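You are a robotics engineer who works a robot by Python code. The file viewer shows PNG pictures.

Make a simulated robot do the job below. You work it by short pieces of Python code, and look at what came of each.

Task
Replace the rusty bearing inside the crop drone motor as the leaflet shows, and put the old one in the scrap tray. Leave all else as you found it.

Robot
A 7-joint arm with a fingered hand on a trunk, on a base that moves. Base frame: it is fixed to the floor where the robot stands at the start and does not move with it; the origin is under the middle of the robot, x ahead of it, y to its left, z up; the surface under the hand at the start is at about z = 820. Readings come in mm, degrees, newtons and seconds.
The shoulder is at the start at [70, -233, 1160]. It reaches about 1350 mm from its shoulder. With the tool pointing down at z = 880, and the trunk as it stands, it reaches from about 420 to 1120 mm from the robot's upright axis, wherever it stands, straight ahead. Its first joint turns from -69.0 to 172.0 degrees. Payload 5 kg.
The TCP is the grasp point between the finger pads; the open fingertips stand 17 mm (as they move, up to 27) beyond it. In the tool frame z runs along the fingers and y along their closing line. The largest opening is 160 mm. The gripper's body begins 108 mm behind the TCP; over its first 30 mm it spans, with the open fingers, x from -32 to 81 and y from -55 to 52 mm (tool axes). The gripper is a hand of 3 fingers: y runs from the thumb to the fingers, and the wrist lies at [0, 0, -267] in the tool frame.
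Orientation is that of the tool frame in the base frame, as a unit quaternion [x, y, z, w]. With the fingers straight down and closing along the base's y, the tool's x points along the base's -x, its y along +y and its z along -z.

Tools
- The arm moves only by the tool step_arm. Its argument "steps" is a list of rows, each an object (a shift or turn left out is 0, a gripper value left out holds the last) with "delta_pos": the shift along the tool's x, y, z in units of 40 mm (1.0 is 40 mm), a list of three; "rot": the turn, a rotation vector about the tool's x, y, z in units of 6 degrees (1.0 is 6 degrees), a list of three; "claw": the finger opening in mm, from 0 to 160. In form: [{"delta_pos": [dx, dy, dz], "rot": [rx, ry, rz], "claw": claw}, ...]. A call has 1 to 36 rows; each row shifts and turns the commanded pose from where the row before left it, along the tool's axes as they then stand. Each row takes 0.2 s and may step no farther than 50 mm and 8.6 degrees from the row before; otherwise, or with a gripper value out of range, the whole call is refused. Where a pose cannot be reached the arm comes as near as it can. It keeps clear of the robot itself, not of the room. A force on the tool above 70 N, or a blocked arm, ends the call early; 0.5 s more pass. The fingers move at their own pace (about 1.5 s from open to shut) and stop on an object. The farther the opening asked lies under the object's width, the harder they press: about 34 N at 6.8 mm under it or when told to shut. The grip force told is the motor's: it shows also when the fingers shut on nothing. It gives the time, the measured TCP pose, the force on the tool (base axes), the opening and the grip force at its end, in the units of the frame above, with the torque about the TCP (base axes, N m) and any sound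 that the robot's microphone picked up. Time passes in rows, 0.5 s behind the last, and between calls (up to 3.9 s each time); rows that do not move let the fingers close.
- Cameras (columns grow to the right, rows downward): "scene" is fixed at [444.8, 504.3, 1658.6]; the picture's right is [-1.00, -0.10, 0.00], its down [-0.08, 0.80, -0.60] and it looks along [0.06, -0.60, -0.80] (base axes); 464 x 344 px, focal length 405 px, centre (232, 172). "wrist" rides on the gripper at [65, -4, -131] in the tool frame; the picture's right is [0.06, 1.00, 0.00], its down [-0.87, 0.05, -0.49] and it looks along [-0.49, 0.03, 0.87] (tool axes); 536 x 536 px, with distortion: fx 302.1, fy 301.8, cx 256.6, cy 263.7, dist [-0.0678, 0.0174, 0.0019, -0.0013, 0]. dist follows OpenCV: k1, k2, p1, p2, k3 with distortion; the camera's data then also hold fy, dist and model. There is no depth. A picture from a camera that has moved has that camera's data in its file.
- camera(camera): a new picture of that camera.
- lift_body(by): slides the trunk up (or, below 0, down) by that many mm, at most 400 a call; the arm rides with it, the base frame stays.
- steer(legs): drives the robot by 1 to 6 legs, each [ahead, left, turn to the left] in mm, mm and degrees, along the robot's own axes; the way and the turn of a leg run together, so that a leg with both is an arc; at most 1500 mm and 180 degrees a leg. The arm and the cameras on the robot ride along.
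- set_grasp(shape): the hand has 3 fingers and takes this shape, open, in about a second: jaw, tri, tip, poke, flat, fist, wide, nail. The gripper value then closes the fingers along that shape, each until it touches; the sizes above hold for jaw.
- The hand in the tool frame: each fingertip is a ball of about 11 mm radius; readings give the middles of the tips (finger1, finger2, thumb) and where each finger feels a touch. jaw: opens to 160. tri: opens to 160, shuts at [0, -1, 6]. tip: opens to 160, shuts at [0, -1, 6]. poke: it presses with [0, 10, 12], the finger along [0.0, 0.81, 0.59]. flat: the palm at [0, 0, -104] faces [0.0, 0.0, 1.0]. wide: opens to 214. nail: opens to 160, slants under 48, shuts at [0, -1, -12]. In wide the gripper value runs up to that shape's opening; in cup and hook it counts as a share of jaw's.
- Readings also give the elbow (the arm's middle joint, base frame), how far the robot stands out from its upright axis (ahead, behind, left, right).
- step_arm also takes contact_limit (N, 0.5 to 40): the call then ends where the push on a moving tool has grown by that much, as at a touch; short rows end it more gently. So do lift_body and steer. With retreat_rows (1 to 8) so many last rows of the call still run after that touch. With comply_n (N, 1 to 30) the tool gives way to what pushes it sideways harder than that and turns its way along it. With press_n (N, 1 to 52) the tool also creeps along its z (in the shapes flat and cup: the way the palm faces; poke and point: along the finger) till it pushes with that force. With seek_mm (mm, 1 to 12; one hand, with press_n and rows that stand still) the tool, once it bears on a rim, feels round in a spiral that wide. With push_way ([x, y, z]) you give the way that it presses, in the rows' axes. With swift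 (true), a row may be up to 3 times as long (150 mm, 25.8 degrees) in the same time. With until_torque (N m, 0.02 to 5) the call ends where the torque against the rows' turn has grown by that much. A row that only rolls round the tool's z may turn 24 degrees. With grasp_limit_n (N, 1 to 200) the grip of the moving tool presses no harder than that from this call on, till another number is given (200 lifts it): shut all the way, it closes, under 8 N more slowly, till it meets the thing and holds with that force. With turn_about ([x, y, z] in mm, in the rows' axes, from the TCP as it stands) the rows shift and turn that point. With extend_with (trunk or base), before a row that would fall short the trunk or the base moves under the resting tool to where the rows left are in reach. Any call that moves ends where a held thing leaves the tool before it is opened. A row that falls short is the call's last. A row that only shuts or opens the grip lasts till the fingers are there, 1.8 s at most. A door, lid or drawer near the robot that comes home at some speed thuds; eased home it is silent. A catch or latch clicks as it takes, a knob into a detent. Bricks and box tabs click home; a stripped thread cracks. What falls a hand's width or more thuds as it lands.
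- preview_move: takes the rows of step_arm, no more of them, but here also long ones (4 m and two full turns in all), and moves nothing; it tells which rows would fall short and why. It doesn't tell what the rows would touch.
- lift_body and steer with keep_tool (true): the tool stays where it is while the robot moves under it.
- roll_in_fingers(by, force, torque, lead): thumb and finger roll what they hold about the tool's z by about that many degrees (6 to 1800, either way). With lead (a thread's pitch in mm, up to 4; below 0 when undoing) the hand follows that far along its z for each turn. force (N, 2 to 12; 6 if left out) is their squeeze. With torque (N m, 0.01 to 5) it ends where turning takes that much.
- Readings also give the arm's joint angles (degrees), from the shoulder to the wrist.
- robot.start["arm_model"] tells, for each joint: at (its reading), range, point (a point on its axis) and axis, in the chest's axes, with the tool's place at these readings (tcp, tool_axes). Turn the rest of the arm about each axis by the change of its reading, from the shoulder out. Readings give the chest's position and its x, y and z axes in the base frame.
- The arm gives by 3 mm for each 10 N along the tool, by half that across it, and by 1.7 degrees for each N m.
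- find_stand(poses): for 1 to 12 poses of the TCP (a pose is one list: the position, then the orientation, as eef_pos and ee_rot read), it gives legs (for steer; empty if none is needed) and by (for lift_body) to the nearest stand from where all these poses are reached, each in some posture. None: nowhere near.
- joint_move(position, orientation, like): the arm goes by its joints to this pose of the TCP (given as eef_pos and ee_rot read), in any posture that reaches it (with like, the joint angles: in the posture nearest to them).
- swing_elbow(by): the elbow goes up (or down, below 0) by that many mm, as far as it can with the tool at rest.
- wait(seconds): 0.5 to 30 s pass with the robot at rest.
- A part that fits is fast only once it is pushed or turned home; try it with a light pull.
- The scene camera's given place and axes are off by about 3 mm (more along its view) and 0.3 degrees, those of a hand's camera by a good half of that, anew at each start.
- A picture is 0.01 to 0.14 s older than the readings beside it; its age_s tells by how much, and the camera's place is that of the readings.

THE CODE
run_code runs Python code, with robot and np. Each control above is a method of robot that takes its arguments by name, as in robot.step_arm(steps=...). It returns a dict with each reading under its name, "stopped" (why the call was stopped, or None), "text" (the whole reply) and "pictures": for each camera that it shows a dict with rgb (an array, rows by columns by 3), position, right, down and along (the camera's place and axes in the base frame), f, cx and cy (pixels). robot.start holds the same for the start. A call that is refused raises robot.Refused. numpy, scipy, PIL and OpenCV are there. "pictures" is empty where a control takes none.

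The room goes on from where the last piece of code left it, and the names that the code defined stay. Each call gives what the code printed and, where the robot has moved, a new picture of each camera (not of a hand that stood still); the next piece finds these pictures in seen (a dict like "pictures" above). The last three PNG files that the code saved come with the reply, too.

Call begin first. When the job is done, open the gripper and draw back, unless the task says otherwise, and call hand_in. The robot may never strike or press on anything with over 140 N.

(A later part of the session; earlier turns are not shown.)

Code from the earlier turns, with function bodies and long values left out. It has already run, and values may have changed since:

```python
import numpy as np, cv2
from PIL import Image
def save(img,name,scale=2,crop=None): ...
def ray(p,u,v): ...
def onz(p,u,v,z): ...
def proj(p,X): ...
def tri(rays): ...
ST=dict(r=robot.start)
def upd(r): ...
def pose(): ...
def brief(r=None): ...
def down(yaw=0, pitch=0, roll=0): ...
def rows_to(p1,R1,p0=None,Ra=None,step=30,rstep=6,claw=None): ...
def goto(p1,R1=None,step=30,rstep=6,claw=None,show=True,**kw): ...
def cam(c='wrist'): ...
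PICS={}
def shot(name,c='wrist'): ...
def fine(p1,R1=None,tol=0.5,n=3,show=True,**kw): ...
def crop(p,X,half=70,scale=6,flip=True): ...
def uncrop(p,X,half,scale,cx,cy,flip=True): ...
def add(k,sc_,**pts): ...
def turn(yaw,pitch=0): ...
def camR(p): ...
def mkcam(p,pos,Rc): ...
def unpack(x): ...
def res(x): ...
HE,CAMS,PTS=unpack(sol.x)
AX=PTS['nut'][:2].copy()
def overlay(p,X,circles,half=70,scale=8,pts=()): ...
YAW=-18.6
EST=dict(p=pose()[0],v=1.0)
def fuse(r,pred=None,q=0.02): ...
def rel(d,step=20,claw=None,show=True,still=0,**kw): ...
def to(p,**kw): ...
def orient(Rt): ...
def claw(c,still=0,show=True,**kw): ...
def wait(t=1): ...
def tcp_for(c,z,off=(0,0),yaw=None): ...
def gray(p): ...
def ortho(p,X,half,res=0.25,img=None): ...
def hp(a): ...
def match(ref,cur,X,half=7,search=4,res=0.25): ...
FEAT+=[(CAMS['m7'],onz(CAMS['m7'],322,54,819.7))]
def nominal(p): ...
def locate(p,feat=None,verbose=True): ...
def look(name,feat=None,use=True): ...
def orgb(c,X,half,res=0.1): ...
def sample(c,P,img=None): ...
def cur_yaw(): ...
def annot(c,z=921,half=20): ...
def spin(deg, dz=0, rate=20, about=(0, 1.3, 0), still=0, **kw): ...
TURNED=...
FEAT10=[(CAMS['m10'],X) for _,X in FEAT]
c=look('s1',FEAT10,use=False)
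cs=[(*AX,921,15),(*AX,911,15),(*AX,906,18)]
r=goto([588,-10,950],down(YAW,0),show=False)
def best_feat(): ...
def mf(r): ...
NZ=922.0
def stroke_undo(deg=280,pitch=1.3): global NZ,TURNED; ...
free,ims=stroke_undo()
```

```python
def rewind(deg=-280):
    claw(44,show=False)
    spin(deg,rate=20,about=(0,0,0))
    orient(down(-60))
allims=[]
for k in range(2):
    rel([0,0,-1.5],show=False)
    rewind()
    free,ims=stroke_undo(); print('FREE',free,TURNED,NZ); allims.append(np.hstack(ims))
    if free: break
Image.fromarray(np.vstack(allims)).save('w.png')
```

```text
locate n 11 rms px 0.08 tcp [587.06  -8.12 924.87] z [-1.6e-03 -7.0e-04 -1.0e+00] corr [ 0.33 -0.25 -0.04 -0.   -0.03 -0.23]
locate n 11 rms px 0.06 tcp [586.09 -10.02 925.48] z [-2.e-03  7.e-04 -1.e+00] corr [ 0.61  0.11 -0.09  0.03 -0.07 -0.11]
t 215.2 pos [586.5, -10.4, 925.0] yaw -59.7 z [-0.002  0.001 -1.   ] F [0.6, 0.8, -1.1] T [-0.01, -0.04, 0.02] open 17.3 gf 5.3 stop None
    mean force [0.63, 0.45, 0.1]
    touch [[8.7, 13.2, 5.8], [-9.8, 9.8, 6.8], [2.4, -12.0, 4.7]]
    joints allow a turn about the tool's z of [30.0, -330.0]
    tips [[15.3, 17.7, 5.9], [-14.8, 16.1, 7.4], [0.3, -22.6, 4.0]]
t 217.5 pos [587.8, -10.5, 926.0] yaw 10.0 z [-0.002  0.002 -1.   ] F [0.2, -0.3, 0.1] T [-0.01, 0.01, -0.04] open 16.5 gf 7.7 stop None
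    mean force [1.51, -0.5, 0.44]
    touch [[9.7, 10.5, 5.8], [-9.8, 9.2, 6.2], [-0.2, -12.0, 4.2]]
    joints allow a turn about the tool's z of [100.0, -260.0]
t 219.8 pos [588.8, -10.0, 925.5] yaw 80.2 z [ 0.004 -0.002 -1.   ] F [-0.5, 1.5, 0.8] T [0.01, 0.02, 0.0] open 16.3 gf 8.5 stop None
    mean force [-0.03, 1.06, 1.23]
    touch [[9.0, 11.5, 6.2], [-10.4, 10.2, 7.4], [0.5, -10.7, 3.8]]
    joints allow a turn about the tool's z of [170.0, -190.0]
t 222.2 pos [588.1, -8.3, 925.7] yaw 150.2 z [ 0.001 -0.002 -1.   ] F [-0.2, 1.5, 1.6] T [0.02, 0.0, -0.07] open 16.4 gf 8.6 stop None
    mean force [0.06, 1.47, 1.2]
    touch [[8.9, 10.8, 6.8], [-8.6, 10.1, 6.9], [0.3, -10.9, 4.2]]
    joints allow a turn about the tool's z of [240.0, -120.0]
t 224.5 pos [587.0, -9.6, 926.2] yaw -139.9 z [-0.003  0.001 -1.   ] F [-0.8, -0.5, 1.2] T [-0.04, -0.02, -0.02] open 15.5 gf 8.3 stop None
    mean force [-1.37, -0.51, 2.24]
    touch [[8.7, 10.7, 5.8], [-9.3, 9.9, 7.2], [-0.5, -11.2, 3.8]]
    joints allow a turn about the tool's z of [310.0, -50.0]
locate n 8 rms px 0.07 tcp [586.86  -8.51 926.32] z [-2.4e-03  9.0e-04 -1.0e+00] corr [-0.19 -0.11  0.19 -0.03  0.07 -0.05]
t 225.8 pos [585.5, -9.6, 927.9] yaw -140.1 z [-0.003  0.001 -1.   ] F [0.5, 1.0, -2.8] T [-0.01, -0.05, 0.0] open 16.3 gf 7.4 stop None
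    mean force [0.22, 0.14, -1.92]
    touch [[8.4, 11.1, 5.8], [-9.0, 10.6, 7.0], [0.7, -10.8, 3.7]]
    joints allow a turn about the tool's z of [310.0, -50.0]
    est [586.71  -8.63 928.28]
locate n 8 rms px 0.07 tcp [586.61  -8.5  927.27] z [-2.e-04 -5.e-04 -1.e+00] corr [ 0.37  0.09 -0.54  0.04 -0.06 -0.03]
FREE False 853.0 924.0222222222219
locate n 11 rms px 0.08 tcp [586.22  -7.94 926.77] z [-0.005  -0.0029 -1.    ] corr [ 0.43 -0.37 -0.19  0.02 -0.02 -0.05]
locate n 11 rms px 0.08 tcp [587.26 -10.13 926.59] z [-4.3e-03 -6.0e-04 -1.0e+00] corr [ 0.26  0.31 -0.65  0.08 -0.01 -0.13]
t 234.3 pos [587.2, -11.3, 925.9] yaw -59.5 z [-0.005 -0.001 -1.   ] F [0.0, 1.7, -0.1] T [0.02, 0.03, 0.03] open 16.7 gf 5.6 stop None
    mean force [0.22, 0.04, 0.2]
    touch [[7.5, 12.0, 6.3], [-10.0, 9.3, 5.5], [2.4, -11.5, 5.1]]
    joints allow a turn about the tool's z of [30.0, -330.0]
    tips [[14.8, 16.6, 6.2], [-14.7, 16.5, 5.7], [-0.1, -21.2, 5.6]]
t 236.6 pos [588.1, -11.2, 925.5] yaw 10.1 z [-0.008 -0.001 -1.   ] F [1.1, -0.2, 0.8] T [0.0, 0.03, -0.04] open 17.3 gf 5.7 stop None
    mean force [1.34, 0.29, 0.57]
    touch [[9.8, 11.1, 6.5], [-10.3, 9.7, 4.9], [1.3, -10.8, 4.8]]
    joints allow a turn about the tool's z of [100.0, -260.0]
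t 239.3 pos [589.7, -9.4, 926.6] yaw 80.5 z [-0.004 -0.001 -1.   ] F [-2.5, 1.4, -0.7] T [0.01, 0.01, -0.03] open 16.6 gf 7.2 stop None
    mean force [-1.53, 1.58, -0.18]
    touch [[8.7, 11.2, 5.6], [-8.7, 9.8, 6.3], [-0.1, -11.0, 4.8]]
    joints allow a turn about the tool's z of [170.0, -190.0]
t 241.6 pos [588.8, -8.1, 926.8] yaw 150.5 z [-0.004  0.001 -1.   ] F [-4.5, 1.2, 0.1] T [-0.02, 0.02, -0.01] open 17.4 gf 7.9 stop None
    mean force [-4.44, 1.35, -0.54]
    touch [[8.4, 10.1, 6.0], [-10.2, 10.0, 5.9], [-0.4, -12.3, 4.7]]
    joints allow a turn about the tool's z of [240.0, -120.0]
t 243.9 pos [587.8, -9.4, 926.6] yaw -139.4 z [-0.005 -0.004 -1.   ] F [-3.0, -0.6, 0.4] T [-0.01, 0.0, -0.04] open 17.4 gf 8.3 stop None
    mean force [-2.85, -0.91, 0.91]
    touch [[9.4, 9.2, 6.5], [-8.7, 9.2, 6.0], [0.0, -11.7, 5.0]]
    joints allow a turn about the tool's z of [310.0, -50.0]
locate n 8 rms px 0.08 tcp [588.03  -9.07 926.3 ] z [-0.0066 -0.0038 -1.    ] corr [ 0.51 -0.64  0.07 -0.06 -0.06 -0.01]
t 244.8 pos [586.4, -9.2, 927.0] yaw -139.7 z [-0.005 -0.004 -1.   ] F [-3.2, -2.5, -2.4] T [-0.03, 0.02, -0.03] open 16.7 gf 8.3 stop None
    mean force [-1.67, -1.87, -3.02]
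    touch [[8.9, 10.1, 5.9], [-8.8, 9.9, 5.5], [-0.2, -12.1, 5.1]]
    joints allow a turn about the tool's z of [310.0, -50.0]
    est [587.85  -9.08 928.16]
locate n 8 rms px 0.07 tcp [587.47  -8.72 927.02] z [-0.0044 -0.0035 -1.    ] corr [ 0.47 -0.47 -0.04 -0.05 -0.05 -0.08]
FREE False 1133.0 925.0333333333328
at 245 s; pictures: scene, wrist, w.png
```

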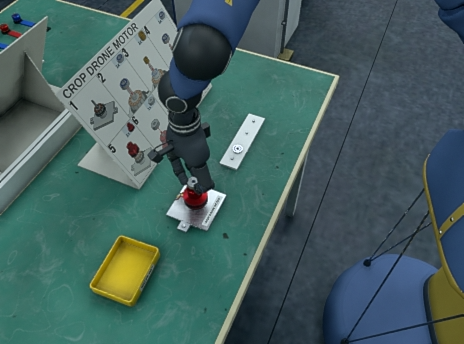

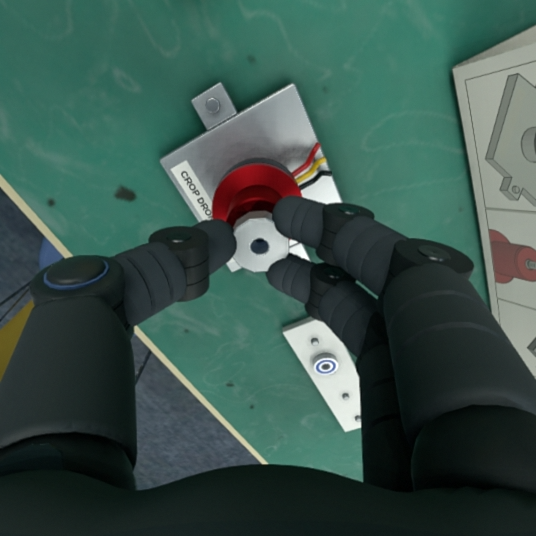

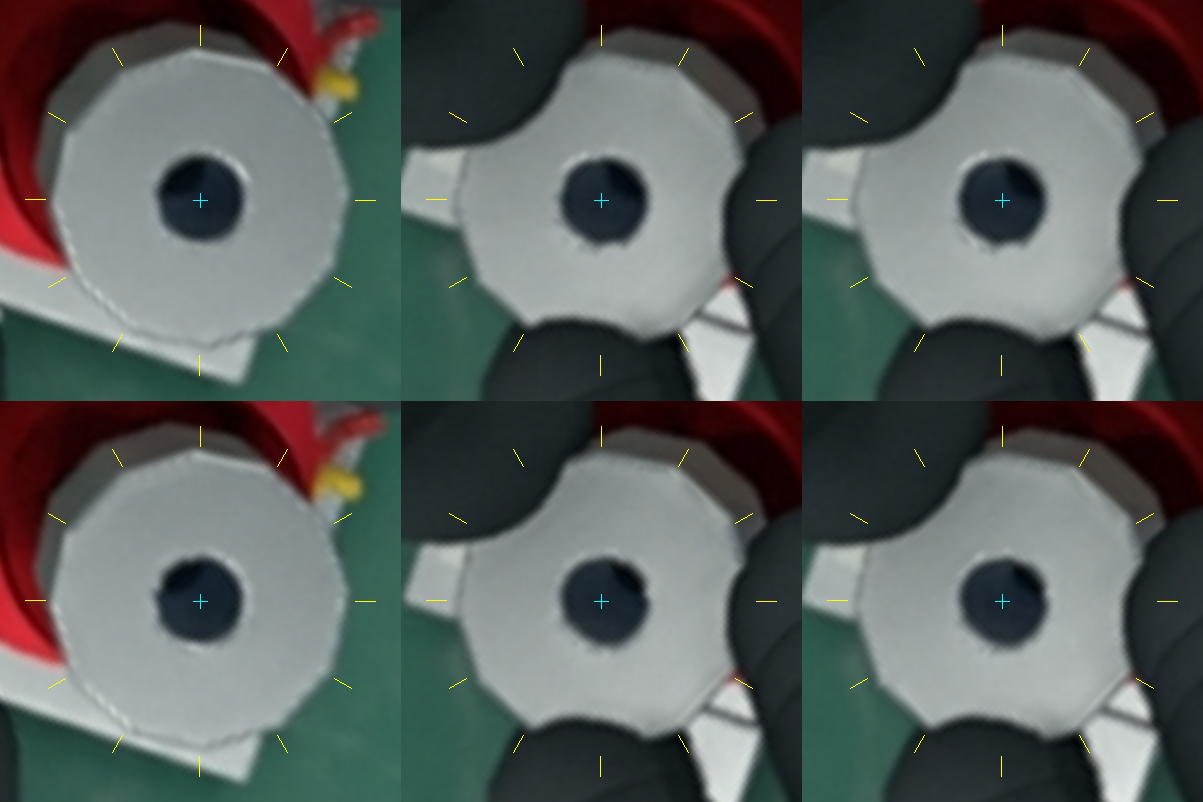

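```python
def hole(c,X,rad=4.2,half=7.5,dark=True):
    im=ortho(c,np.array(X,float),half,0.1); n=im.shape[0]//2
    yy,xx=np.mgrid[-n:n+1,-n:n+1]*0.1; ce=np.zeros(2)
    for it in range(4):
        rr=np.hypot(xx-ce[0],yy-ce[1])
        lo=np.median(im[rr<rad-1.5]); hi=np.median(im[(rr>rad+1)&(rr<rad+2)])
        m=((im<(lo+hi)/2) if lo<hi else (im>(lo+hi)/2))&(rr<rad+1.6)
        cs,_=cv2.findContours(m.astype(np.uint8),cv2.RETR_EXTERNAL,cv2.CHAIN_APPROX_NONE)
        k=cv2.convexHull(max(cs,key=cv2.contourArea)); mm=cv2.moments(k)
        ce=np.array([mm['m10']/mm['m00']-n,mm['m01']/mm['m00']-n])*0.1; rr_=np.sqrt(mm['m00']/np.pi)*0.1
    return np.array([X[0]+ce[0],X[1]+ce[1],X[2]]),rr_
def z_on_axis(c,P,ax=None):
    ax=AX if ax is None else ax
    o=c['position']; d=P-o; t=((ax-o[:2])@d[:2])/(d[:2]@d[:2]); Q=o+t*d
    return Q[2],np.cross(d[:2]/np.linalg.norm(d[:2]),Q[:2]-ax)
for k,z in [('n2',921),('n6',921),('n12',921),('t0',924),('t1',925),('t2',925)]:
    P,rr=hole(CAMS[k],[*AX,z]); print(k,P.round(2),round(rr,2),np.round(z_on_axis(CAMS[k],P),2))
allims=[]
NZ=924.5
for k in range(2):
    rel([0,0,-1.5],show=False)
    rewind()
    free,ims=stroke_undo(pitch=1.2); allims.append(np.hstack(ims))
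    zs=[z_on_axis(CAMS[k],hole(CAMS[k],[*AX,NZ])[0])[0] for k in ['t0','t1','t2']]
    print('FREE',free,TURNED,NZ,np.round(zs,2))
    if free: break
Image.fromarray(np.vstack(allims)).save('w.png')
```

```text
n2 [587.77  -9.51 921.  ] 4.21 [920.74  -0.  ]
n6 [587.66  -9.35 921.  ] 4.22 [9.2044e+02 1.4000e-01]
n12 [587.69  -9.44 921.  ] 4.22 [9.2056e+02 5.0000e-02]
t0 [587.79  -9.45 924.  ] 4.29 [ 9.2372e+02 -3.0000e-02]
t1 [588.26  -9.51 925.  ] 4.38 [9.2442e+02 2.4000e-01]
t2 [588.03  -9.58 925.  ] 4.38 [9.2484e+02 1.3000e-01]
locate n 11 rms px 0.08 tcp [586.8   -8.07 926.24] z [ 0.0016  0.0018 -1.    ] corr [-0.06  0.73  0.03  0.1   0.03 -0.12]
locate n 11 rms px 0.07 tcp [587.04 -10.08 927.36] z [ 3.3e-03 -3.0e-04 -1.0e+00] corr [ 0.26 -0.07 -0.52  0.04  0.   -0.13]
t 253.6 pos [586.7, -11.5, 928.0] yaw -59.6 z [ 0.003  0.001 -1.   ] F [0.9, 0.6, 0.5] T [0.01, -0.02, 0.05] open 16.5 gf 5.3 stop None
    mean force [0.39, 0.18, 0.32]
    touch [[8.5, 12.0, 6.8], [-10.0, 9.2, 5.8], [1.8, -12.0, 4.7]]
    joints allow a turn about the tool's z of [30.0, -330.0]
    tips [[14.7, 18.4, 7.1], [-15.6, 16.6, 6.4], [0.2, -22.2, 4.9]]
t 256.2 pos [589.4, -11.9, 927.6] yaw 10.3 z [-0.     0.004 -1.   ] F [1.0, 1.8, 0.2] T [-0.01, -0.03, -0.02] open 16.1 gf 6.0 stop None
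    mean force [1.19, 1.41, 0.0]
    touch [[8.9, 12.8, 6.4], [-9.3, 9.2, 5.9], [-0.3, -10.8, 4.7]]
    joints allow a turn about the tool's z of [100.0, -260.0]
t 258.5 pos [589.3, -10.2, 927.8] yaw 80.3 z [-0.002 -0.001 -1.   ] F [-1.3, 3.5, 1.6] T [0.04, 0.03, 0.02] open 16.5 gf 8.2 stop None
    mean force [-1.51, 4.05, 1.29]
    touch [[9.1, 10.8, 6.1], [-9.5, 10.2, 5.9], [0.4, -11.6, 4.2]]
    joints allow a turn about the tool's z of [170.0, -190.0]
t 260.9 pos [585.8, -8.6, 927.9] yaw 150.2 z [ 0.002  0.001 -1.   ] F [-1.5, 3.9, 1.9] T [0.05, 0.02, -0.05] open 16.5 gf 7.9 stop None
    mean force [-2.91, 1.5, 1.31]
    touch [[9.5, 9.8, 6.5], [-8.9, 9.2, 5.7], [-0.2, -11.2, 5.1]]
    joints allow a turn about the tool's z of [240.0, -120.0]
t 263.2 pos [587.1, -10.1, 926.5] yaw -139.4 z [ 0.001  0.003 -1.   ] F [-2.7, 1.1, 1.2] T [0.0, 0.0, 0.0] open 17.1 gf 8.0 stop None
    mean force [-3.78, 0.86, 0.9]
    touch [[9.2, 9.6, 6.1], [-8.2, 9.1, 6.4], [0.3, -12.0, 3.4]]
    joints allow a turn about the tool's z of [310.0, -50.0]
locate n 8 rms px 0.07 tcp [587.7   -9.14 927.53] z [ 6.0e-04  1.7e-03 -1.0e+00] corr [ 0.27 -0.15  0.1  -0.03 -0.02 -0.14]
t 264.1 pos [587.1, -10.2, 927.0] yaw -139.4 z [-0.001  0.004 -1.   ] F [-3.0, 1.7, -3.3] T [0.04, 0.04, -0.03] open 17.1 gf 8.5 stop None
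    mean force [-3.36, 1.34, -3.06]
    touch [[8.7, 10.3, 5.8], [-8.0, 9.0, 6.1], [0.0, -11.6, 3.9]]
    joints allow a turn about the tool's z of [310.0, -50.0]
    est [587.64  -9.25 929.26]
locate n 8 rms px 0.08 tcp [587.73  -9.23 928.07] z [-4.0e-04  2.1e-03 -1.0e+00] corr [ 0.23 -0.14  0.14 -0.02 -0.02 -0.15]
FREE False 1413.0 925.4333333333334 [924.54 925.49 925.55]
locate n 11 rms px 0.07 tcp [587.56  -9.02 927.23] z [ 0.    -0.001 -1.   ] corr [ 0.14  0.15  0.03  0.09  0.01 -0.13]
locate n 11 rms px 0.08 tcp [587.19 -10.64 928.48] z [-2.0e-04 -1.6e-03 -1.0e+00] corr [ 0.31 -0.1  -0.24  0.01 -0.01 -0.16]
t 272.8 pos [587.7, -11.8, 928.4] yaw -59.7 z [ 0.002 -0.001 -1.   ] F [0.7, -0.6, 0.3] T [-0.01, -0.01, 0.05] open 19.1 gf 5.9 stop None
    mean force [0.06, 0.14, 0.32]
    touch [[8.4, 12.8, 6.0], [-9.7, 9.7, 6.1], [1.8, -12.4, 3.9]]
    joints allow a turn about the tool's z of [30.0, -330.0]
    tips [[14.9, 18.9, 6.4], [-14.9, 18.0, 6.3], [0.7, -22.2, 4.2]]
t 275.1 pos [588.5, -10.8, 930.5] yaw 10.7 z [-0.002  0.002 -1.   ] F [1.3, 2.9, -0.1] T [0.02, 0.03, -0.02] open 17.9 gf 8.2 stop None
    mean force [1.45, 2.86, 0.69]
    touch [[8.9, 11.8, 6.6], [-9.4, 9.3, 6.0], [1.4, -10.4, 3.2]]
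    joints allow a turn about the tool's z of [100.0, -260.0]
t 277.4 pos [588.5, -10.0, 929.6] yaw 80.3 z [-0.002 -0.001 -1.   ] F [1.2, 4.2, 0.9] T [0.06, 0.01, 0.0] open 17.9 gf 8.4 stop None
    mean force [0.5, 3.66, -0.07]
    touch [[7.5, 12.1, 6.1], [-10.2, 9.4, 5.6], [0.3, -10.8, 4.3]]
    joints allow a turn about the tool's z of [170.0, -190.0]
t 279.8 pos [587.9, -9.2, 928.7] yaw 150.2 z [ 0.001  0.002 -1.   ] F [-3.1, 1.5, -0.1] T [0.03, 0.04, 0.04] open 18.3 gf 7.5 stop None
    mean force [-1.55, 3.02, 0.83]
    touch [[10.1, 11.2, 6.0], [-9.6, 9.1, 5.8], [0.8, -11.9, 3.8]]
    joints allow a turn about the tool's z of [240.0, -120.0]
t 282.1 pos [587.7, -9.1, 928.3] yaw -139.4 z [ 0.001  0.003 -1.   ] F [-3.1, -0.4, -0.1] T [-0.01, 0.02, 0.02] open 18.7 gf 7.7 stop None
    mean force [-2.96, -0.52, 0.36]
    touch [[10.0, 10.9, 5.7], [-10.1, 9.2, 6.1], [0.5, -11.6, 3.8]]
    joints allow a turn about the tool's z of [310.0, -50.0]
locate n 8 rms px 0.10 tcp [587.77  -8.59 928.64] z [ 9.e-04  4.e-04 -1.e+00] corr [-0.03 -0.35  0.26 -0.04  0.03 -0.08]
t 283.0 pos [586.9, -10.2, 930.9] yaw -139.7 z [ 0.006  0.002 -1.   ] F [0.0, -0.4, 0.4] T [0.01, 0.04, 0.0] open 18.7 gf 5.5 stop None
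    mean force [-0.12, -0.3, -0.06]
    touch [[9.4, 12.1, 5.5], [-8.7, 10.2, 5.6], [0.8, -11.2, 3.7]]
    joints allow a turn about the tool's z of [310.0, -50.0]
    est [587.68  -8.76 930.66]
locate n 8 rms px 0.08 tcp [587.63  -8.81 931.1 ] z [ 0.0028  0.0024 -1.    ] corr [ 0.41 -0.02 -0.24  0.01 -0.08 -0.08]
FREE True 1693.0 926.3666666666668 [925.43 924.92 927.38]
at 283 s; pictures: scene, wrist, w.png
```

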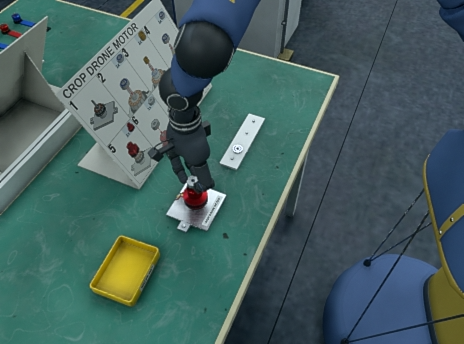

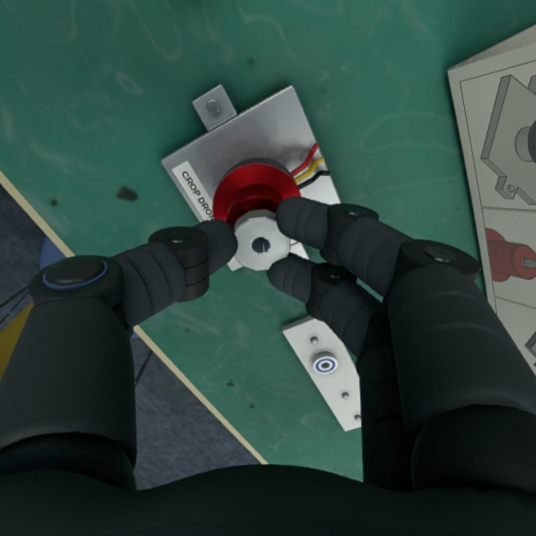

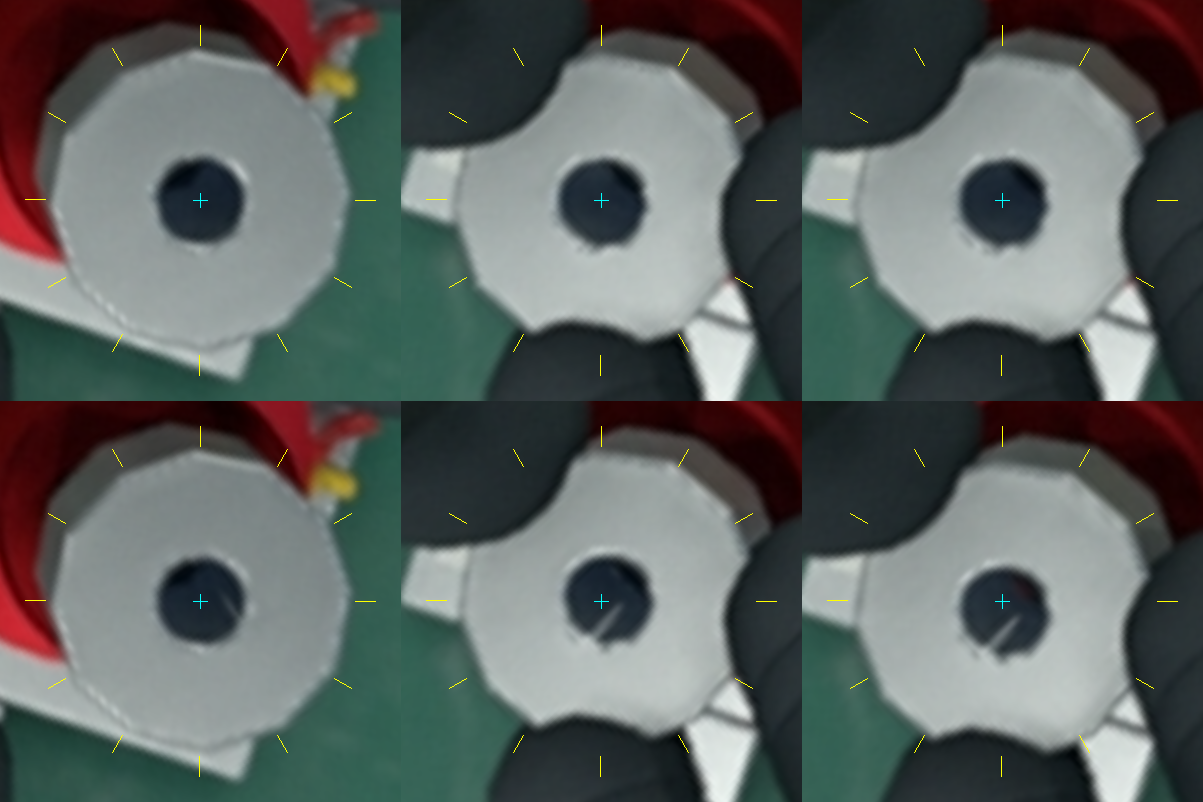

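```python
r=rel([0,0,8],step=2,contact_limit=4)
r=rel([0,0,25],step=8)
r=spin(-240,rate=16,about=(0,0,0)); orient(down(YAW)); brief()
c=look('h1')
save(c['rgb'][::-1,::-1].copy(),'w.png',5,(176,210,376,410))
```

```text
t 284.2 pos [587.0, -9.7, 939.9] yaw -139.8 z [ 0.004  0.001 -1.   ] F [-0.7, 0.3, 0.2] T [-0.03, -0.02, -0.01] open 18.9 gf 5.8 stop None
    touch [[8.8, 12.0, 5.4], [-8.8, 9.3, 5.6], [0.3, -11.5, 3.8]]
    joints allow a turn about the tool's z of [310.0, -50.0]
    est [587.56  -8.91 939.18]
t 285.4 pos [588.0, -7.5, 964.0] yaw -139.8 z [ 0.004  0.001 -1.   ] F [0.8, 0.6, -0.4] T [0.02, -0.03, -0.01] open 18.9 gf 5.7 stop None
    touch [[9.1, 11.7, 6.2], [-9.0, 9.9, 6.6], [-0.3, -11.0, 5.1]]
    joints allow a turn about the tool's z of [310.0, -50.0]
    est [587.62  -8.7  964.16]
t 289.5 pos [585.9, -10.2, 963.7] yaw -18.8 z [-0.001 -0.006 -1.   ] F [-0.2, -0.5, 0.1] T [-0.01, -0.01, 0.0] open 18.1 gf 8.3 stop None
    touch [[9.1, 11.9, 5.1], [-9.0, 9.3, 5.8], [0.1, -11.0, 5.5]]
    joints allow a turn about the tool's z of [70.0, -280.0]
locate n 12 rms px 0.05 tcp [587.29  -9.84 963.48] z [ 1.0e-04 -6.2e-03 -1.0e+00] corr [ 0.26  0.04 -0.06 -0.01 -0.05  0.05]
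at 289 s; pictures: scene, wrist, w.png
```

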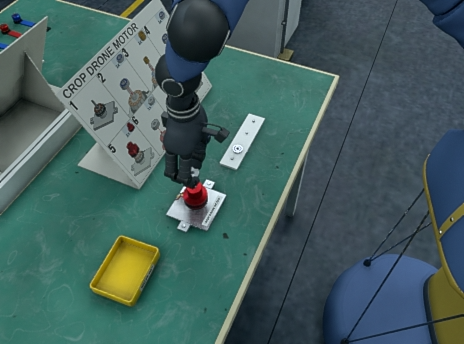

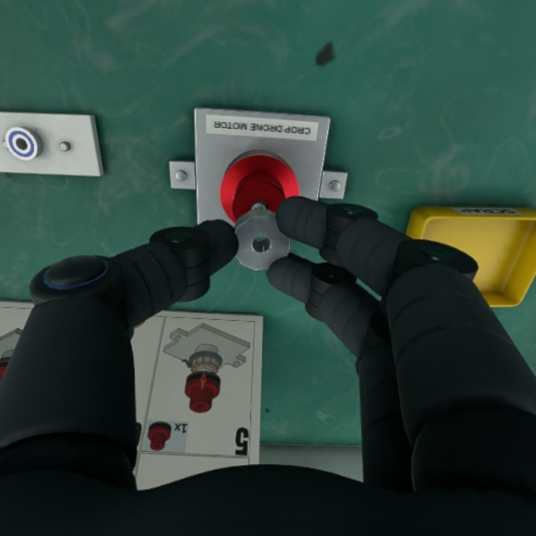

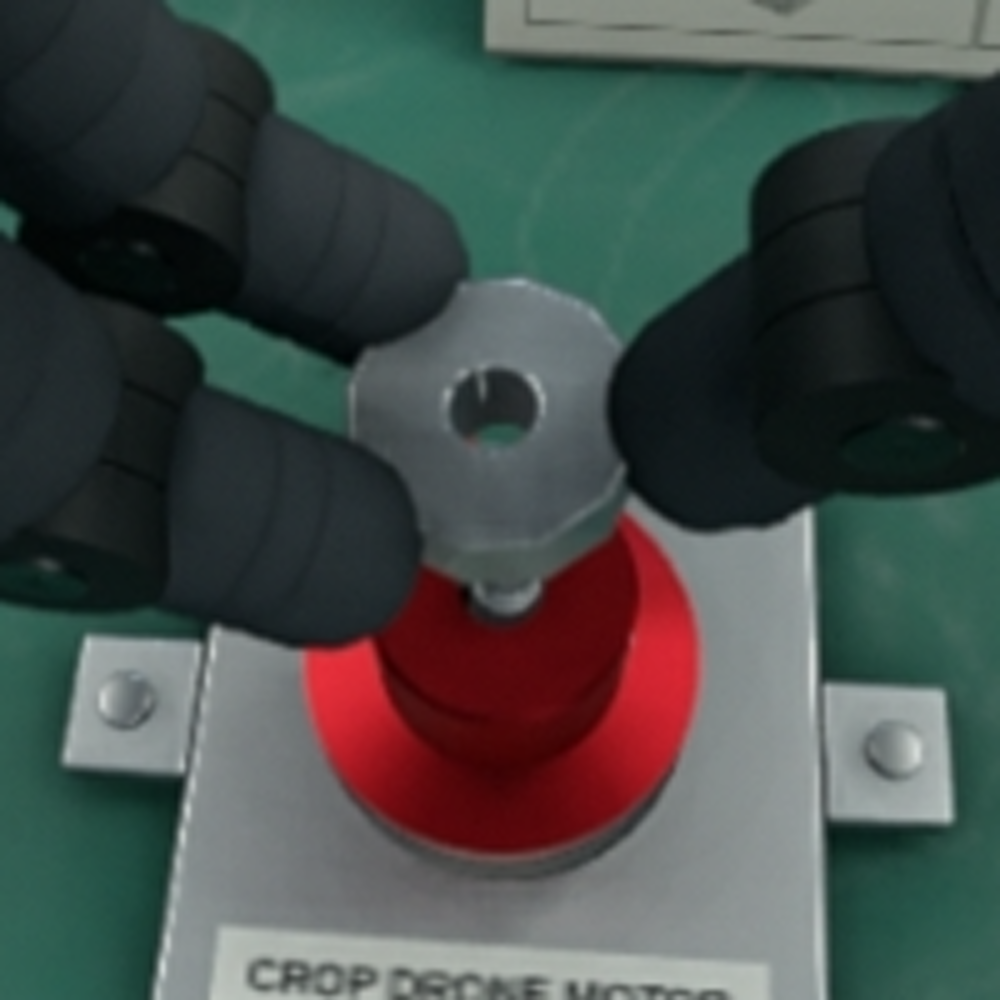

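```python
to([590,-110,963],step=25,still=1); c=look('p1')
to([560,-160,930],step=25,still=1); c=look('p2')
to([530,-250,900],step=25,still=1); c=look('p3')
Image.fromarray(np.vstack([cv2.resize(CAMS[k]['rgb'][40:230],None,fx=2.5,fy=2.5,interpolation=cv2.INTER_CUBIC) for k in ['p1','p2','p3']])).save('w.png')
```

```text
t 291.8 pos [590.7, -107.5, 964.5] yaw -18.6 z [-0.001 -0.006 -1.   ] F [-0.5, 0.3, -0.1] T [-0.01, -0.02, 0.02] open 18.1 gf 7.7 stop None
    touch [[8.9, 12.4, 4.2], [-9.0, 9.9, 6.1], [0.1, -11.4, 5.4]]
    joints allow a turn about the tool's z of [70.0, -270.0]
    est [ 590.21 -109.23  963.46]
locate n 10 rms px 0.28 tcp [ 590.87 -108.78  963.69] z [ 0.0016 -0.008  -1.    ] corr [-0.24 -1.55 -0.33 -0.1  -0.03  0.09]
t 293.5 pos [560.0, -159.3, 930.4] yaw -18.8 z [-0.001 -0.006 -1.   ] F [-0.5, 0.0, -1.3] T [0.02, -0.03, 0.02] open 18.1 gf 8.0 stop None
    touch [[9.2, 12.5, 5.6], [-8.5, 10.2, 5.3], [-0.1, -11.2, 5.4]]
    joints allow a turn about the tool's z of [70.0, -270.0]
    est [ 560.   -159.85  930.09]
locate n 5 rms px 0.59 tcp [ 559.55 -161.13  930.36] z [ 3.0e-04 -9.4e-03 -1.0e+00] corr [-0.16 -2.07 -0.35 -0.22 -0.03 -0.01]
t 294.9 pos [530.7, -249.0, 899.0] yaw -18.6 z [-0.001 -0.006 -1.   ] F [-0.3, 0.1, -0.7] T [-0.03, -0.02, 0.03] open 17.9 gf 5.7 stop None
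    touch [[9.2, 11.3, 4.9], [-8.8, 10.2, 6.5], [-0.3, -10.8, 4.6]]
    joints allow a turn about the tool's z of [80.0, -260.0]
    est [ 530.21 -249.7   899.7 ]
locate n 2 rms px 0.79 tcp [ 530.52 -251.14  899.04] z [ 0.0016 -0.0086 -1.    ] corr [-1.18 -1.96 -0.13 -0.15 -0.03  0.15]
at 295 s; pictures: scene, wrist, w.png
```

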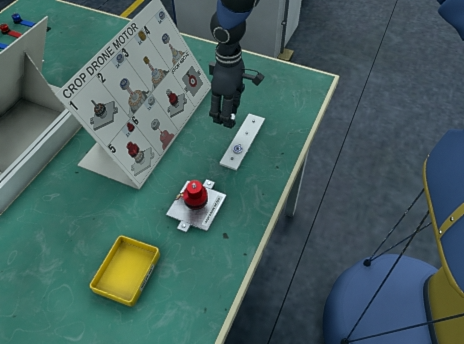

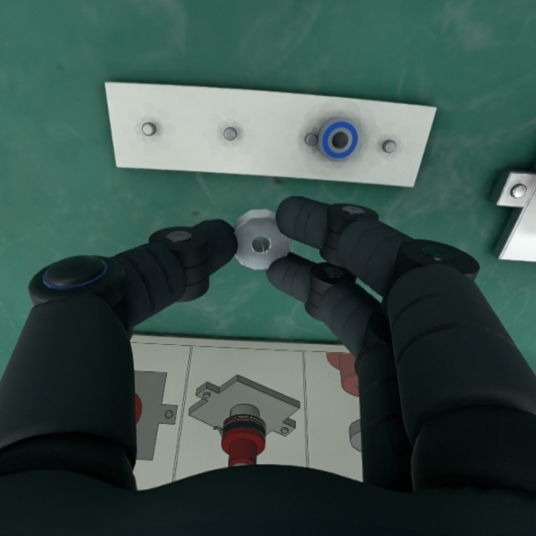

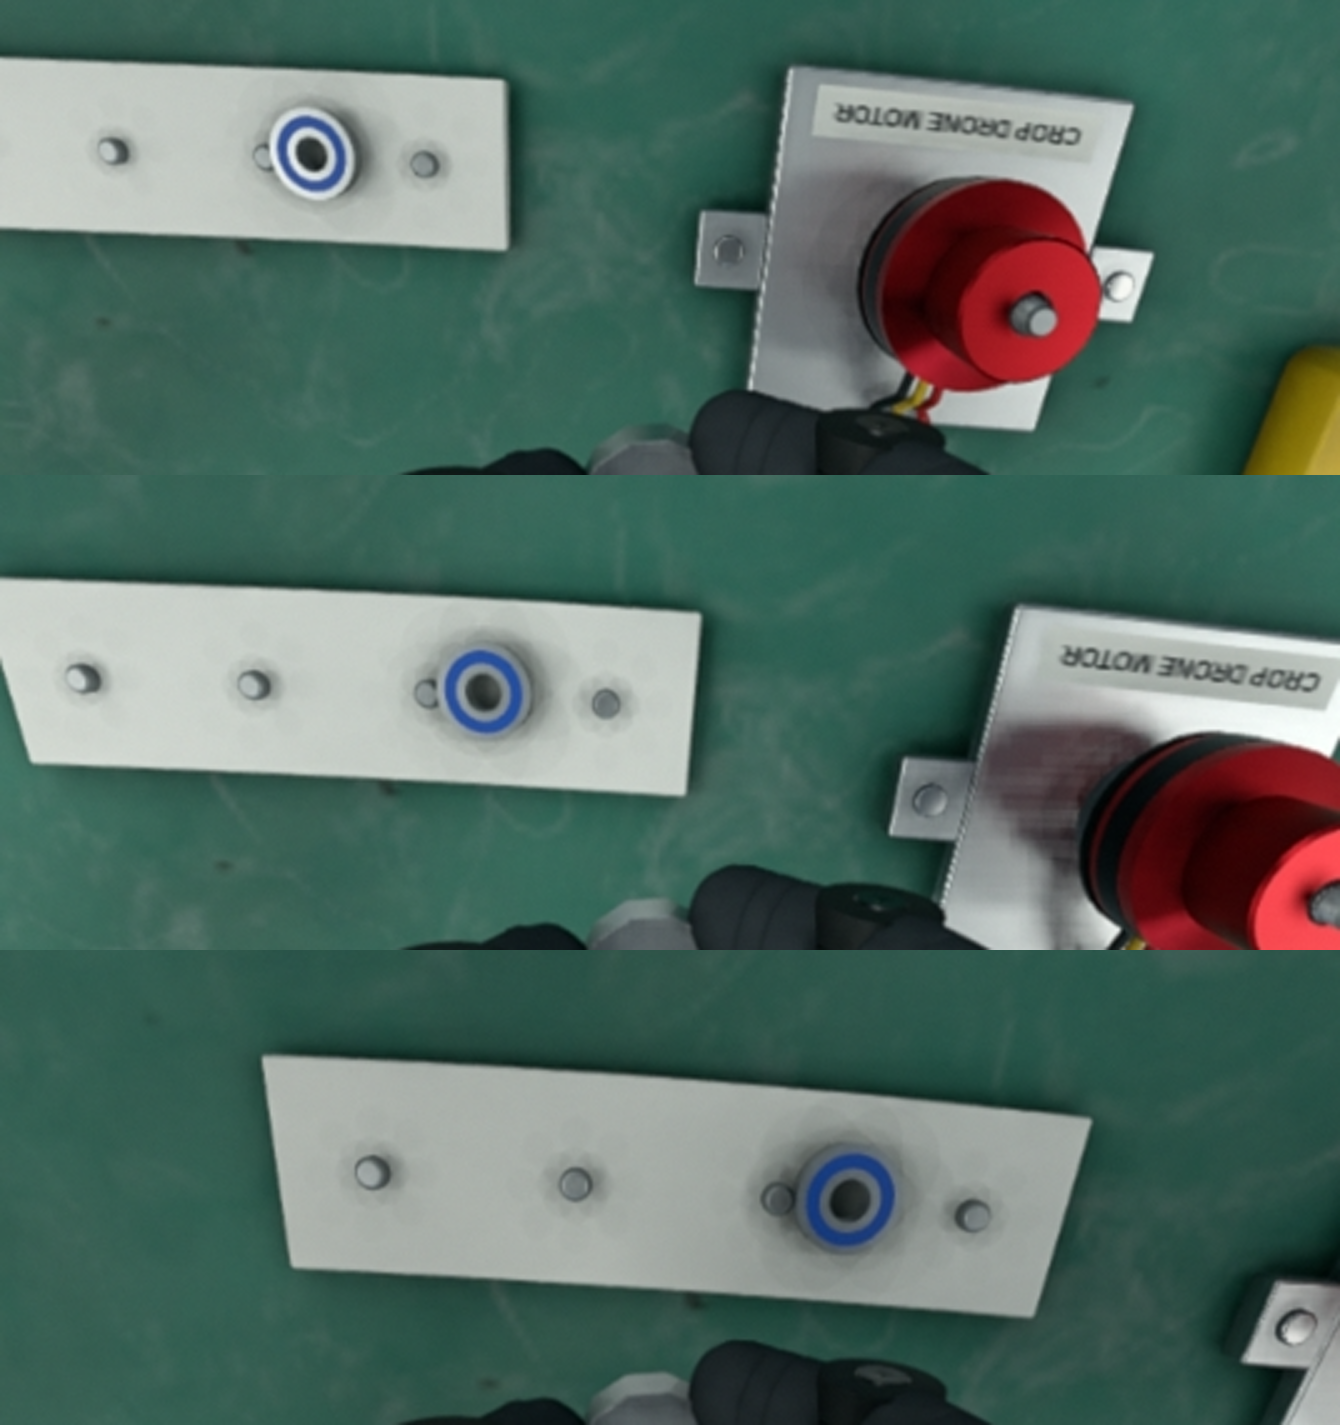

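```python
def px(i,x,y): return np.array([(x+.5)/2.5-.5,(y-475*i+.5)/2.5-.5+40])
so={}
def sadd(k,i,**pts):
    for n,c in pts.items(): so.setdefault(n,{})[k]=px(i,*c)
sadd('p1',0,sNL=(506,79),sFL=(508,249),g1=(424,164),g3=(110,151),brg=(312,153),shaft=(1040,319))
sadd('p2',1,sNL=(700,612),sFL=(686,795),sFR=(32,762),g1=(606,703),g3=(252,685),g4=(79,678),brg=(484,691))
sadd('p3',2,sNL=(1091,1119),sFL=(1034,1317),sNR=(263,1055),sFR=(292,1267),g1=(974,1216),g2=(778,1198),g3=(575,1185),g4=(371,1173),brg=(850,1200))
def cpx(x,y): return np.array([535-((x+.5)/3-.5+60),535-((y+.5)/3-.5+140)])
for n,c in dict(sFL=(332,438),sNL=(282,635),sNR=(1185,688),g1=(405,532),g2=(622,545),g3=(843,558),g4=(1064,569),brg=(547,542)).items(): so[n]['c']=cpx(*c)
so['brg']['m6']=np.array([495.5,31.5]); so['brg']['t2']=None
del so['brg']['t2']
for k in ['p1','p2','p3','c']: CAMS[k+'n']=nominal(PICS[k])
SP={}
for n,o in so.items():
    if len(o)<2: continue
    X,e=tri([ray(CAMS.get(k+'n',CAMS.get(k)),*uv) for k,uv in o.items()]); SP[n]=X
    print(n,X.round(1),np.round(e,1))
print('shaft',z_on_axis(CAMS['p1'],onz(CAMS['p1'],*so['shaft']['p1'],915)))
Image.fromarray(np.hstack([crop(CAMS[k],SP['brg'],50,6) for k in ['p3n','cn']])).save('w.png')
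```

```text
Traceback (most recent call last):
  File "code32", line 13, in <module>
    for k in ['p1','p2','p3','c']: CAMS[k+'n']=nominal(PICS[k])
                                               ~~~~~~~^^^^^^^^^
  File "code14", line 26, in nominal
    Rt=R.from_quat(p['q']); pos0=0.5*(p['position']+p['eef']+Rt.apply(CT0))
                   ~^^^^^
KeyError: 'q'
at 295 s; pictures: none, as the robot has not moved
```

```python
PICS['c']['q']=np.array([0.163,0.987,0.001,0.001]);PICS['c']['eef']=np.array([491.2,-213.6,897.4])
for k in ['p1','p2','p3','c']: CAMS[k+'n']=nominal(PICS[k])
SP={}
for n,o in so.items():
    if len(o)<2: continue
    X,e=tri([ray(CAMS.get(k+'n',CAMS.get(k)),*uv) for k,uv in o.items()]); SP[n]=X
    print(n,X.round(1),np.round(e,1))
print('shaft',z_on_axis(CAMS['p1'],onz(CAMS['p1'],*so['shaft']['p1'],915)))
Image.fromarray(np.hstack([crop(CAMS[k],SP['brg'],50,6) for k in ['p3n','cn']])).save('w.png')
```

```text
sNL [ 500.2 -126.7  826.6] [0.3 1.  0.9 0.9]
sFL [ 547.7 -142.6  826.9] [0.3 0.9 0.8 1. ]
g1 [ 515.8 -158.5  831.2] [0.2 1.  0.6 0.6]
g3 [ 483.6 -253.9  831.4] [0.1 0.9 0.6 0.7]
brg [ 503.3 -190.1  836.8] [0.6 1.3 0.6 0.8 1.4]
sFR [ 483.1 -332.2  827.9] [0.5 0.5]
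g4 [ 467.3 -301.1  832.2] [0.7 0.6 0.7]
sNR [ 436.3 -316.3  829.2] [0.6 0.6]
g2 [ 499.4 -206.6  833.2] [0.4 0.4]
shaft (np.float64(911.7310841456108), array(0.12267677))
at 295 s; pictures: w.png
```

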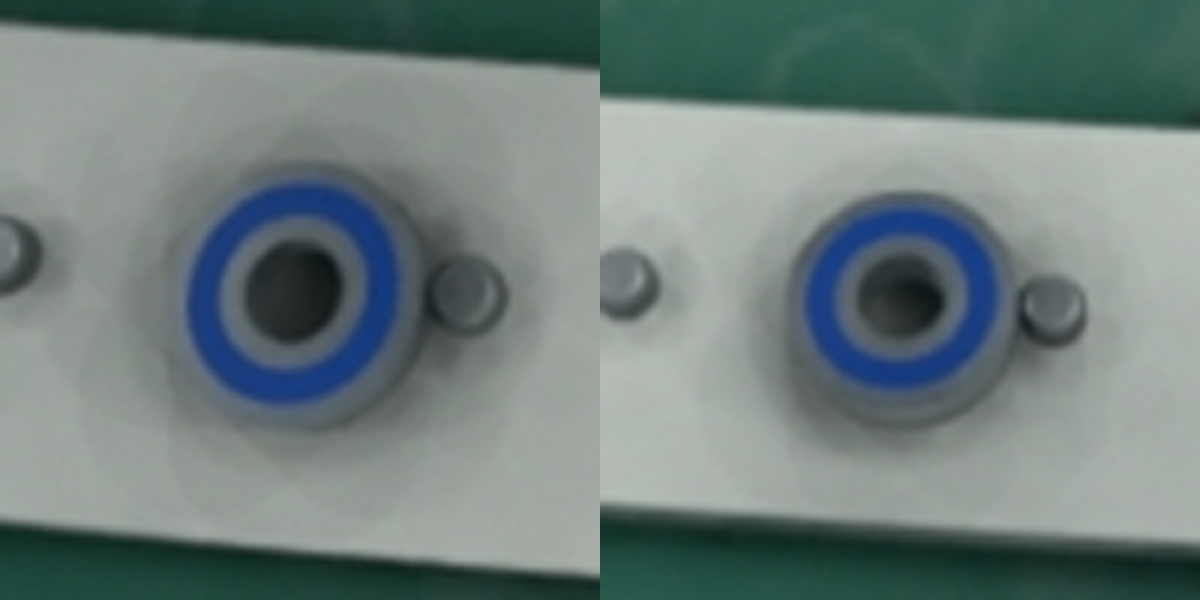

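```python
ref=CAMS['p3n']; ZS=826.5; ZP=831.5
SF={n:onz(ref,*so[n]['p3'],ZS if n[0]=='s' else ZP) for n in ['sNL','sFL','sNR','sFR','g1','g2','g3','g4']}
for n in SF: print(n,SF[n].round(2))
FS=[(ref,X) for X in SF.values()]+[(ref,onz(ref,*px(2,693,1301),820)),(ref,onz(ref,*px(2,487,1383),820))]
def in_tool(c,P): return c['Rt'].inv().apply(P-c['tcp'])
def held(c,zt,rad=4.2,half=7.5):
    P,rr=hole(c,c['tcp']+c['Rt'].apply([0,1.3,zt]),rad,half); return in_tool(c,P),rr
for k in ['t0','t1','t2','h1','p1','p3']: print(k,held(CAMS[k],3.05))
c=locate(PICS['p3'],FS); EST.update(p=c['tcp'].copy(),v=0.04)
orient(down(YAW))
NUT_T=held(CAMS['p3'],3.05)[0]
to(tcp_for(SF['g4'],900,NUT_T[:2]),still=1); c=look('p4',FS)
to(tcp_for(SF['g4'],858,NUT_T[:2]),still=1); c=look('p5',FS)
print(held(c,3.05), 'peg in tool',in_tool(c,SF['g4']))
Image.fromarray(np.hstack([overlay(CAMS[k],SF['g4'],[(*SF['g4'],3.5)],60,5) for k in ['p4','p5']])).save('w.png')
```

```text
sNL [ 501.16 -126.47  826.5 ]
sFL [ 548.62 -142.14  826.5 ]
sNR [ 436.24 -316.94  826.5 ]
sFR [ 483.63 -333.18  826.5 ]
g1 [ 516.34 -158.65  831.5 ]
g2 [ 499.99 -206.09  831.5 ]
g3 [ 484.19 -253.73  831.5 ]
g4 [ 467.96 -301.15  831.5 ]
t0 (array([0.61353887, 1.23834375, 3.0493006 ]), np.float64(4.3170642612846235))
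t1 (array([-0.17998627,  1.14630788,  3.04978265]), np.float64(4.395612595686305))
t2 (array([0.12281792, 1.57614856, 3.05044625]), np.float64(4.36545677859987))
h1 (array([0.33391439, 1.85902679, 3.0460561 ]), np.float64(4.015864836308832))
p1 (array([0.23891135, 1.83749702, 3.04522927]), np.float64(3.9692250901991843))
p3 (array([0.36312273, 1.57711423, 3.04636455]), np.float64(4.2021709789162305))
locate n 10 rms px 0.00 tcp [ 531.59 -249.    899.1 ] z [ 0.0011 -0.006  -1.    ] corr [-0.  0.  0. -0. -0.  0.]
t 296.8 pos [467.0, -303.8, 898.9] yaw -18.5 z [-0.001  0.004 -1.   ] F [0.0, -1.0, 0.1] T [-0.02, 0.0, -0.02] open 17.9 gf 6.4 stop None
    touch [[9.5, 10.9, 4.6], [-9.4, 9.6, 6.3], [-0.4, -11.6, 5.6]]
    joints allow a turn about the tool's z of [80.0, -260.0]
    est [ 467.54 -303.1   899.64]
locate n 4 rms px 0.30 tcp [ 467.68 -302.63  898.92] z [-7.0e-04  3.3e-03 -1.0e+00] corr [ 0.33  0.33  0.09  0.02 -0.05 -0.09]
t 297.9 pos [466.0, -303.3, 858.9] yaw -18.5 z [-0.001  0.004 -1.   ] F [0.4, 0.0, -0.8] T [-0.02, -0.03, -0.01] open 17.9 gf 5.3 stop None
    touch [[8.7, 10.7, 4.5], [-9.4, 10.1, 5.7], [-0.3, -11.2, 4.5]]
    joints allow a turn about the tool's z of [80.0, -260.0]
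    est [ 467.53 -302.84  858.13]
locate n 2 rms px 0.03 tcp [ 465.9  -303.42  858.09] z [-0.002   0.0019 -1.    ] corr [ 0.45 -0.14 -1.08 -0.1   0.02 -0.01]
(array([-0.04401632,  1.52753504,  3.05016472]), np.float64(3.9035233125495816)) peg in tool [-1.28955356  2.77891684 26.59305274]
at 298 s; pictures: scene, wrist, w.png
```

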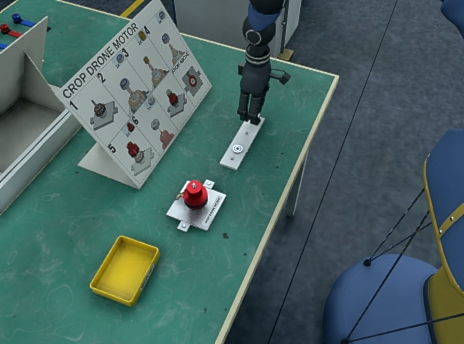

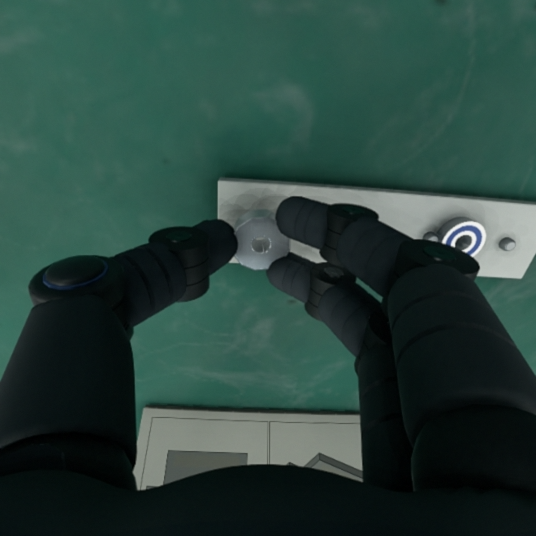

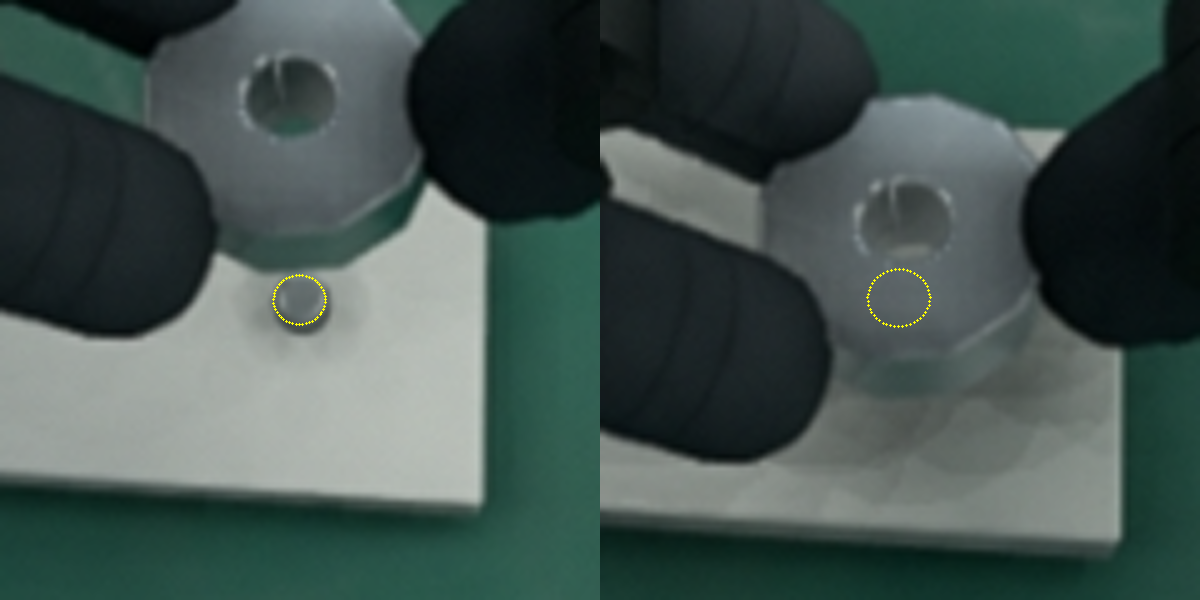

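```python
EST.update(p=c['tcp'].copy(),v=0.1)
to(tcp_for(SF['g4'],853,NUT_T[:2]),still=1); c=look('p6',FS); print('peg in tool',in_tool(c,SF['g4']))
r=rel([0,0,-10],step=1,contact_limit=2.5)
c=look('p7',FS); print(held(c,3.05),'peg in tool',in_tool(c,SF['g4']))
Image.fromarray(np.hstack([overlay(CAMS[k],SF['g4'],[(*SF['g4'],3.5)],60,5,pts=[SF['sNR'],SF['sFR']]) for k in ['p6','p7']])).save('w.png')
```

```text
t 298.4 pos [468.8, -303.7, 854.6] yaw -18.5 z [-0.001  0.004 -1.   ] F [1.0, 0.8, -0.3] T [-0.02, 0.02, -0.03] open 17.9 gf 5.5 stop None
    touch [[8.2, 10.7, 5.3], [-8.5, 9.0, 6.4], [-0.2, -11.3, 4.6]]
    joints allow a turn about the tool's z of [80.0, -260.0]
    est [ 467.99 -302.94  853.31]
locate n 1 rms px 0.02 tcp [ 468.99 -303.05  853.77] z [-0.0017  0.006  -1.    ] corr [-0.19  0.5  -0.11  0.05  0.02  0.  ]
peg in tool [ 1.51446328  1.35387737 22.27935068]
t 300.7 pos [468.5, -302.7, 847.7] yaw -18.5 z [-0.001  0.004 -1.   ] F [-0.6, -1.1, -1.3] T [-0.03, -0.03, 0.0] open 18.0 gf 5.5 stop stopped in row 9: the force on the tool changed by as much as was asked; the commanded pose now lies on the row's line, as far along as the tool got
    touch [[9.2, 12.5, 5.5], [-8.8, 9.9, 6.3], [0.4, -11.6, 5.2]]
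    joints allow a turn about the tool's z of [80.0, -260.0]
    stopped in row 9 the force on the tool changed by as much as was asked; the commanded pose now lies on the row's line, as far along as the tool got
    est [ 468.5 -302.7  847.7]
locate n 1 rms px 0.01 tcp [ 468.59 -302.33  847.31] z [-7.0e-04  3.6e-03 -1.0e+00] corr [ 0.25  0.03  0.04  0.   -0.03  0.01]
(array([0.80112288, 1.35603369, 3.05162217]), np.float64(4.273154177060916)) peg in tool [ 0.94469032  0.86667686 15.81699536]
at 301 s; pictures: scene, wrist, w.png
```

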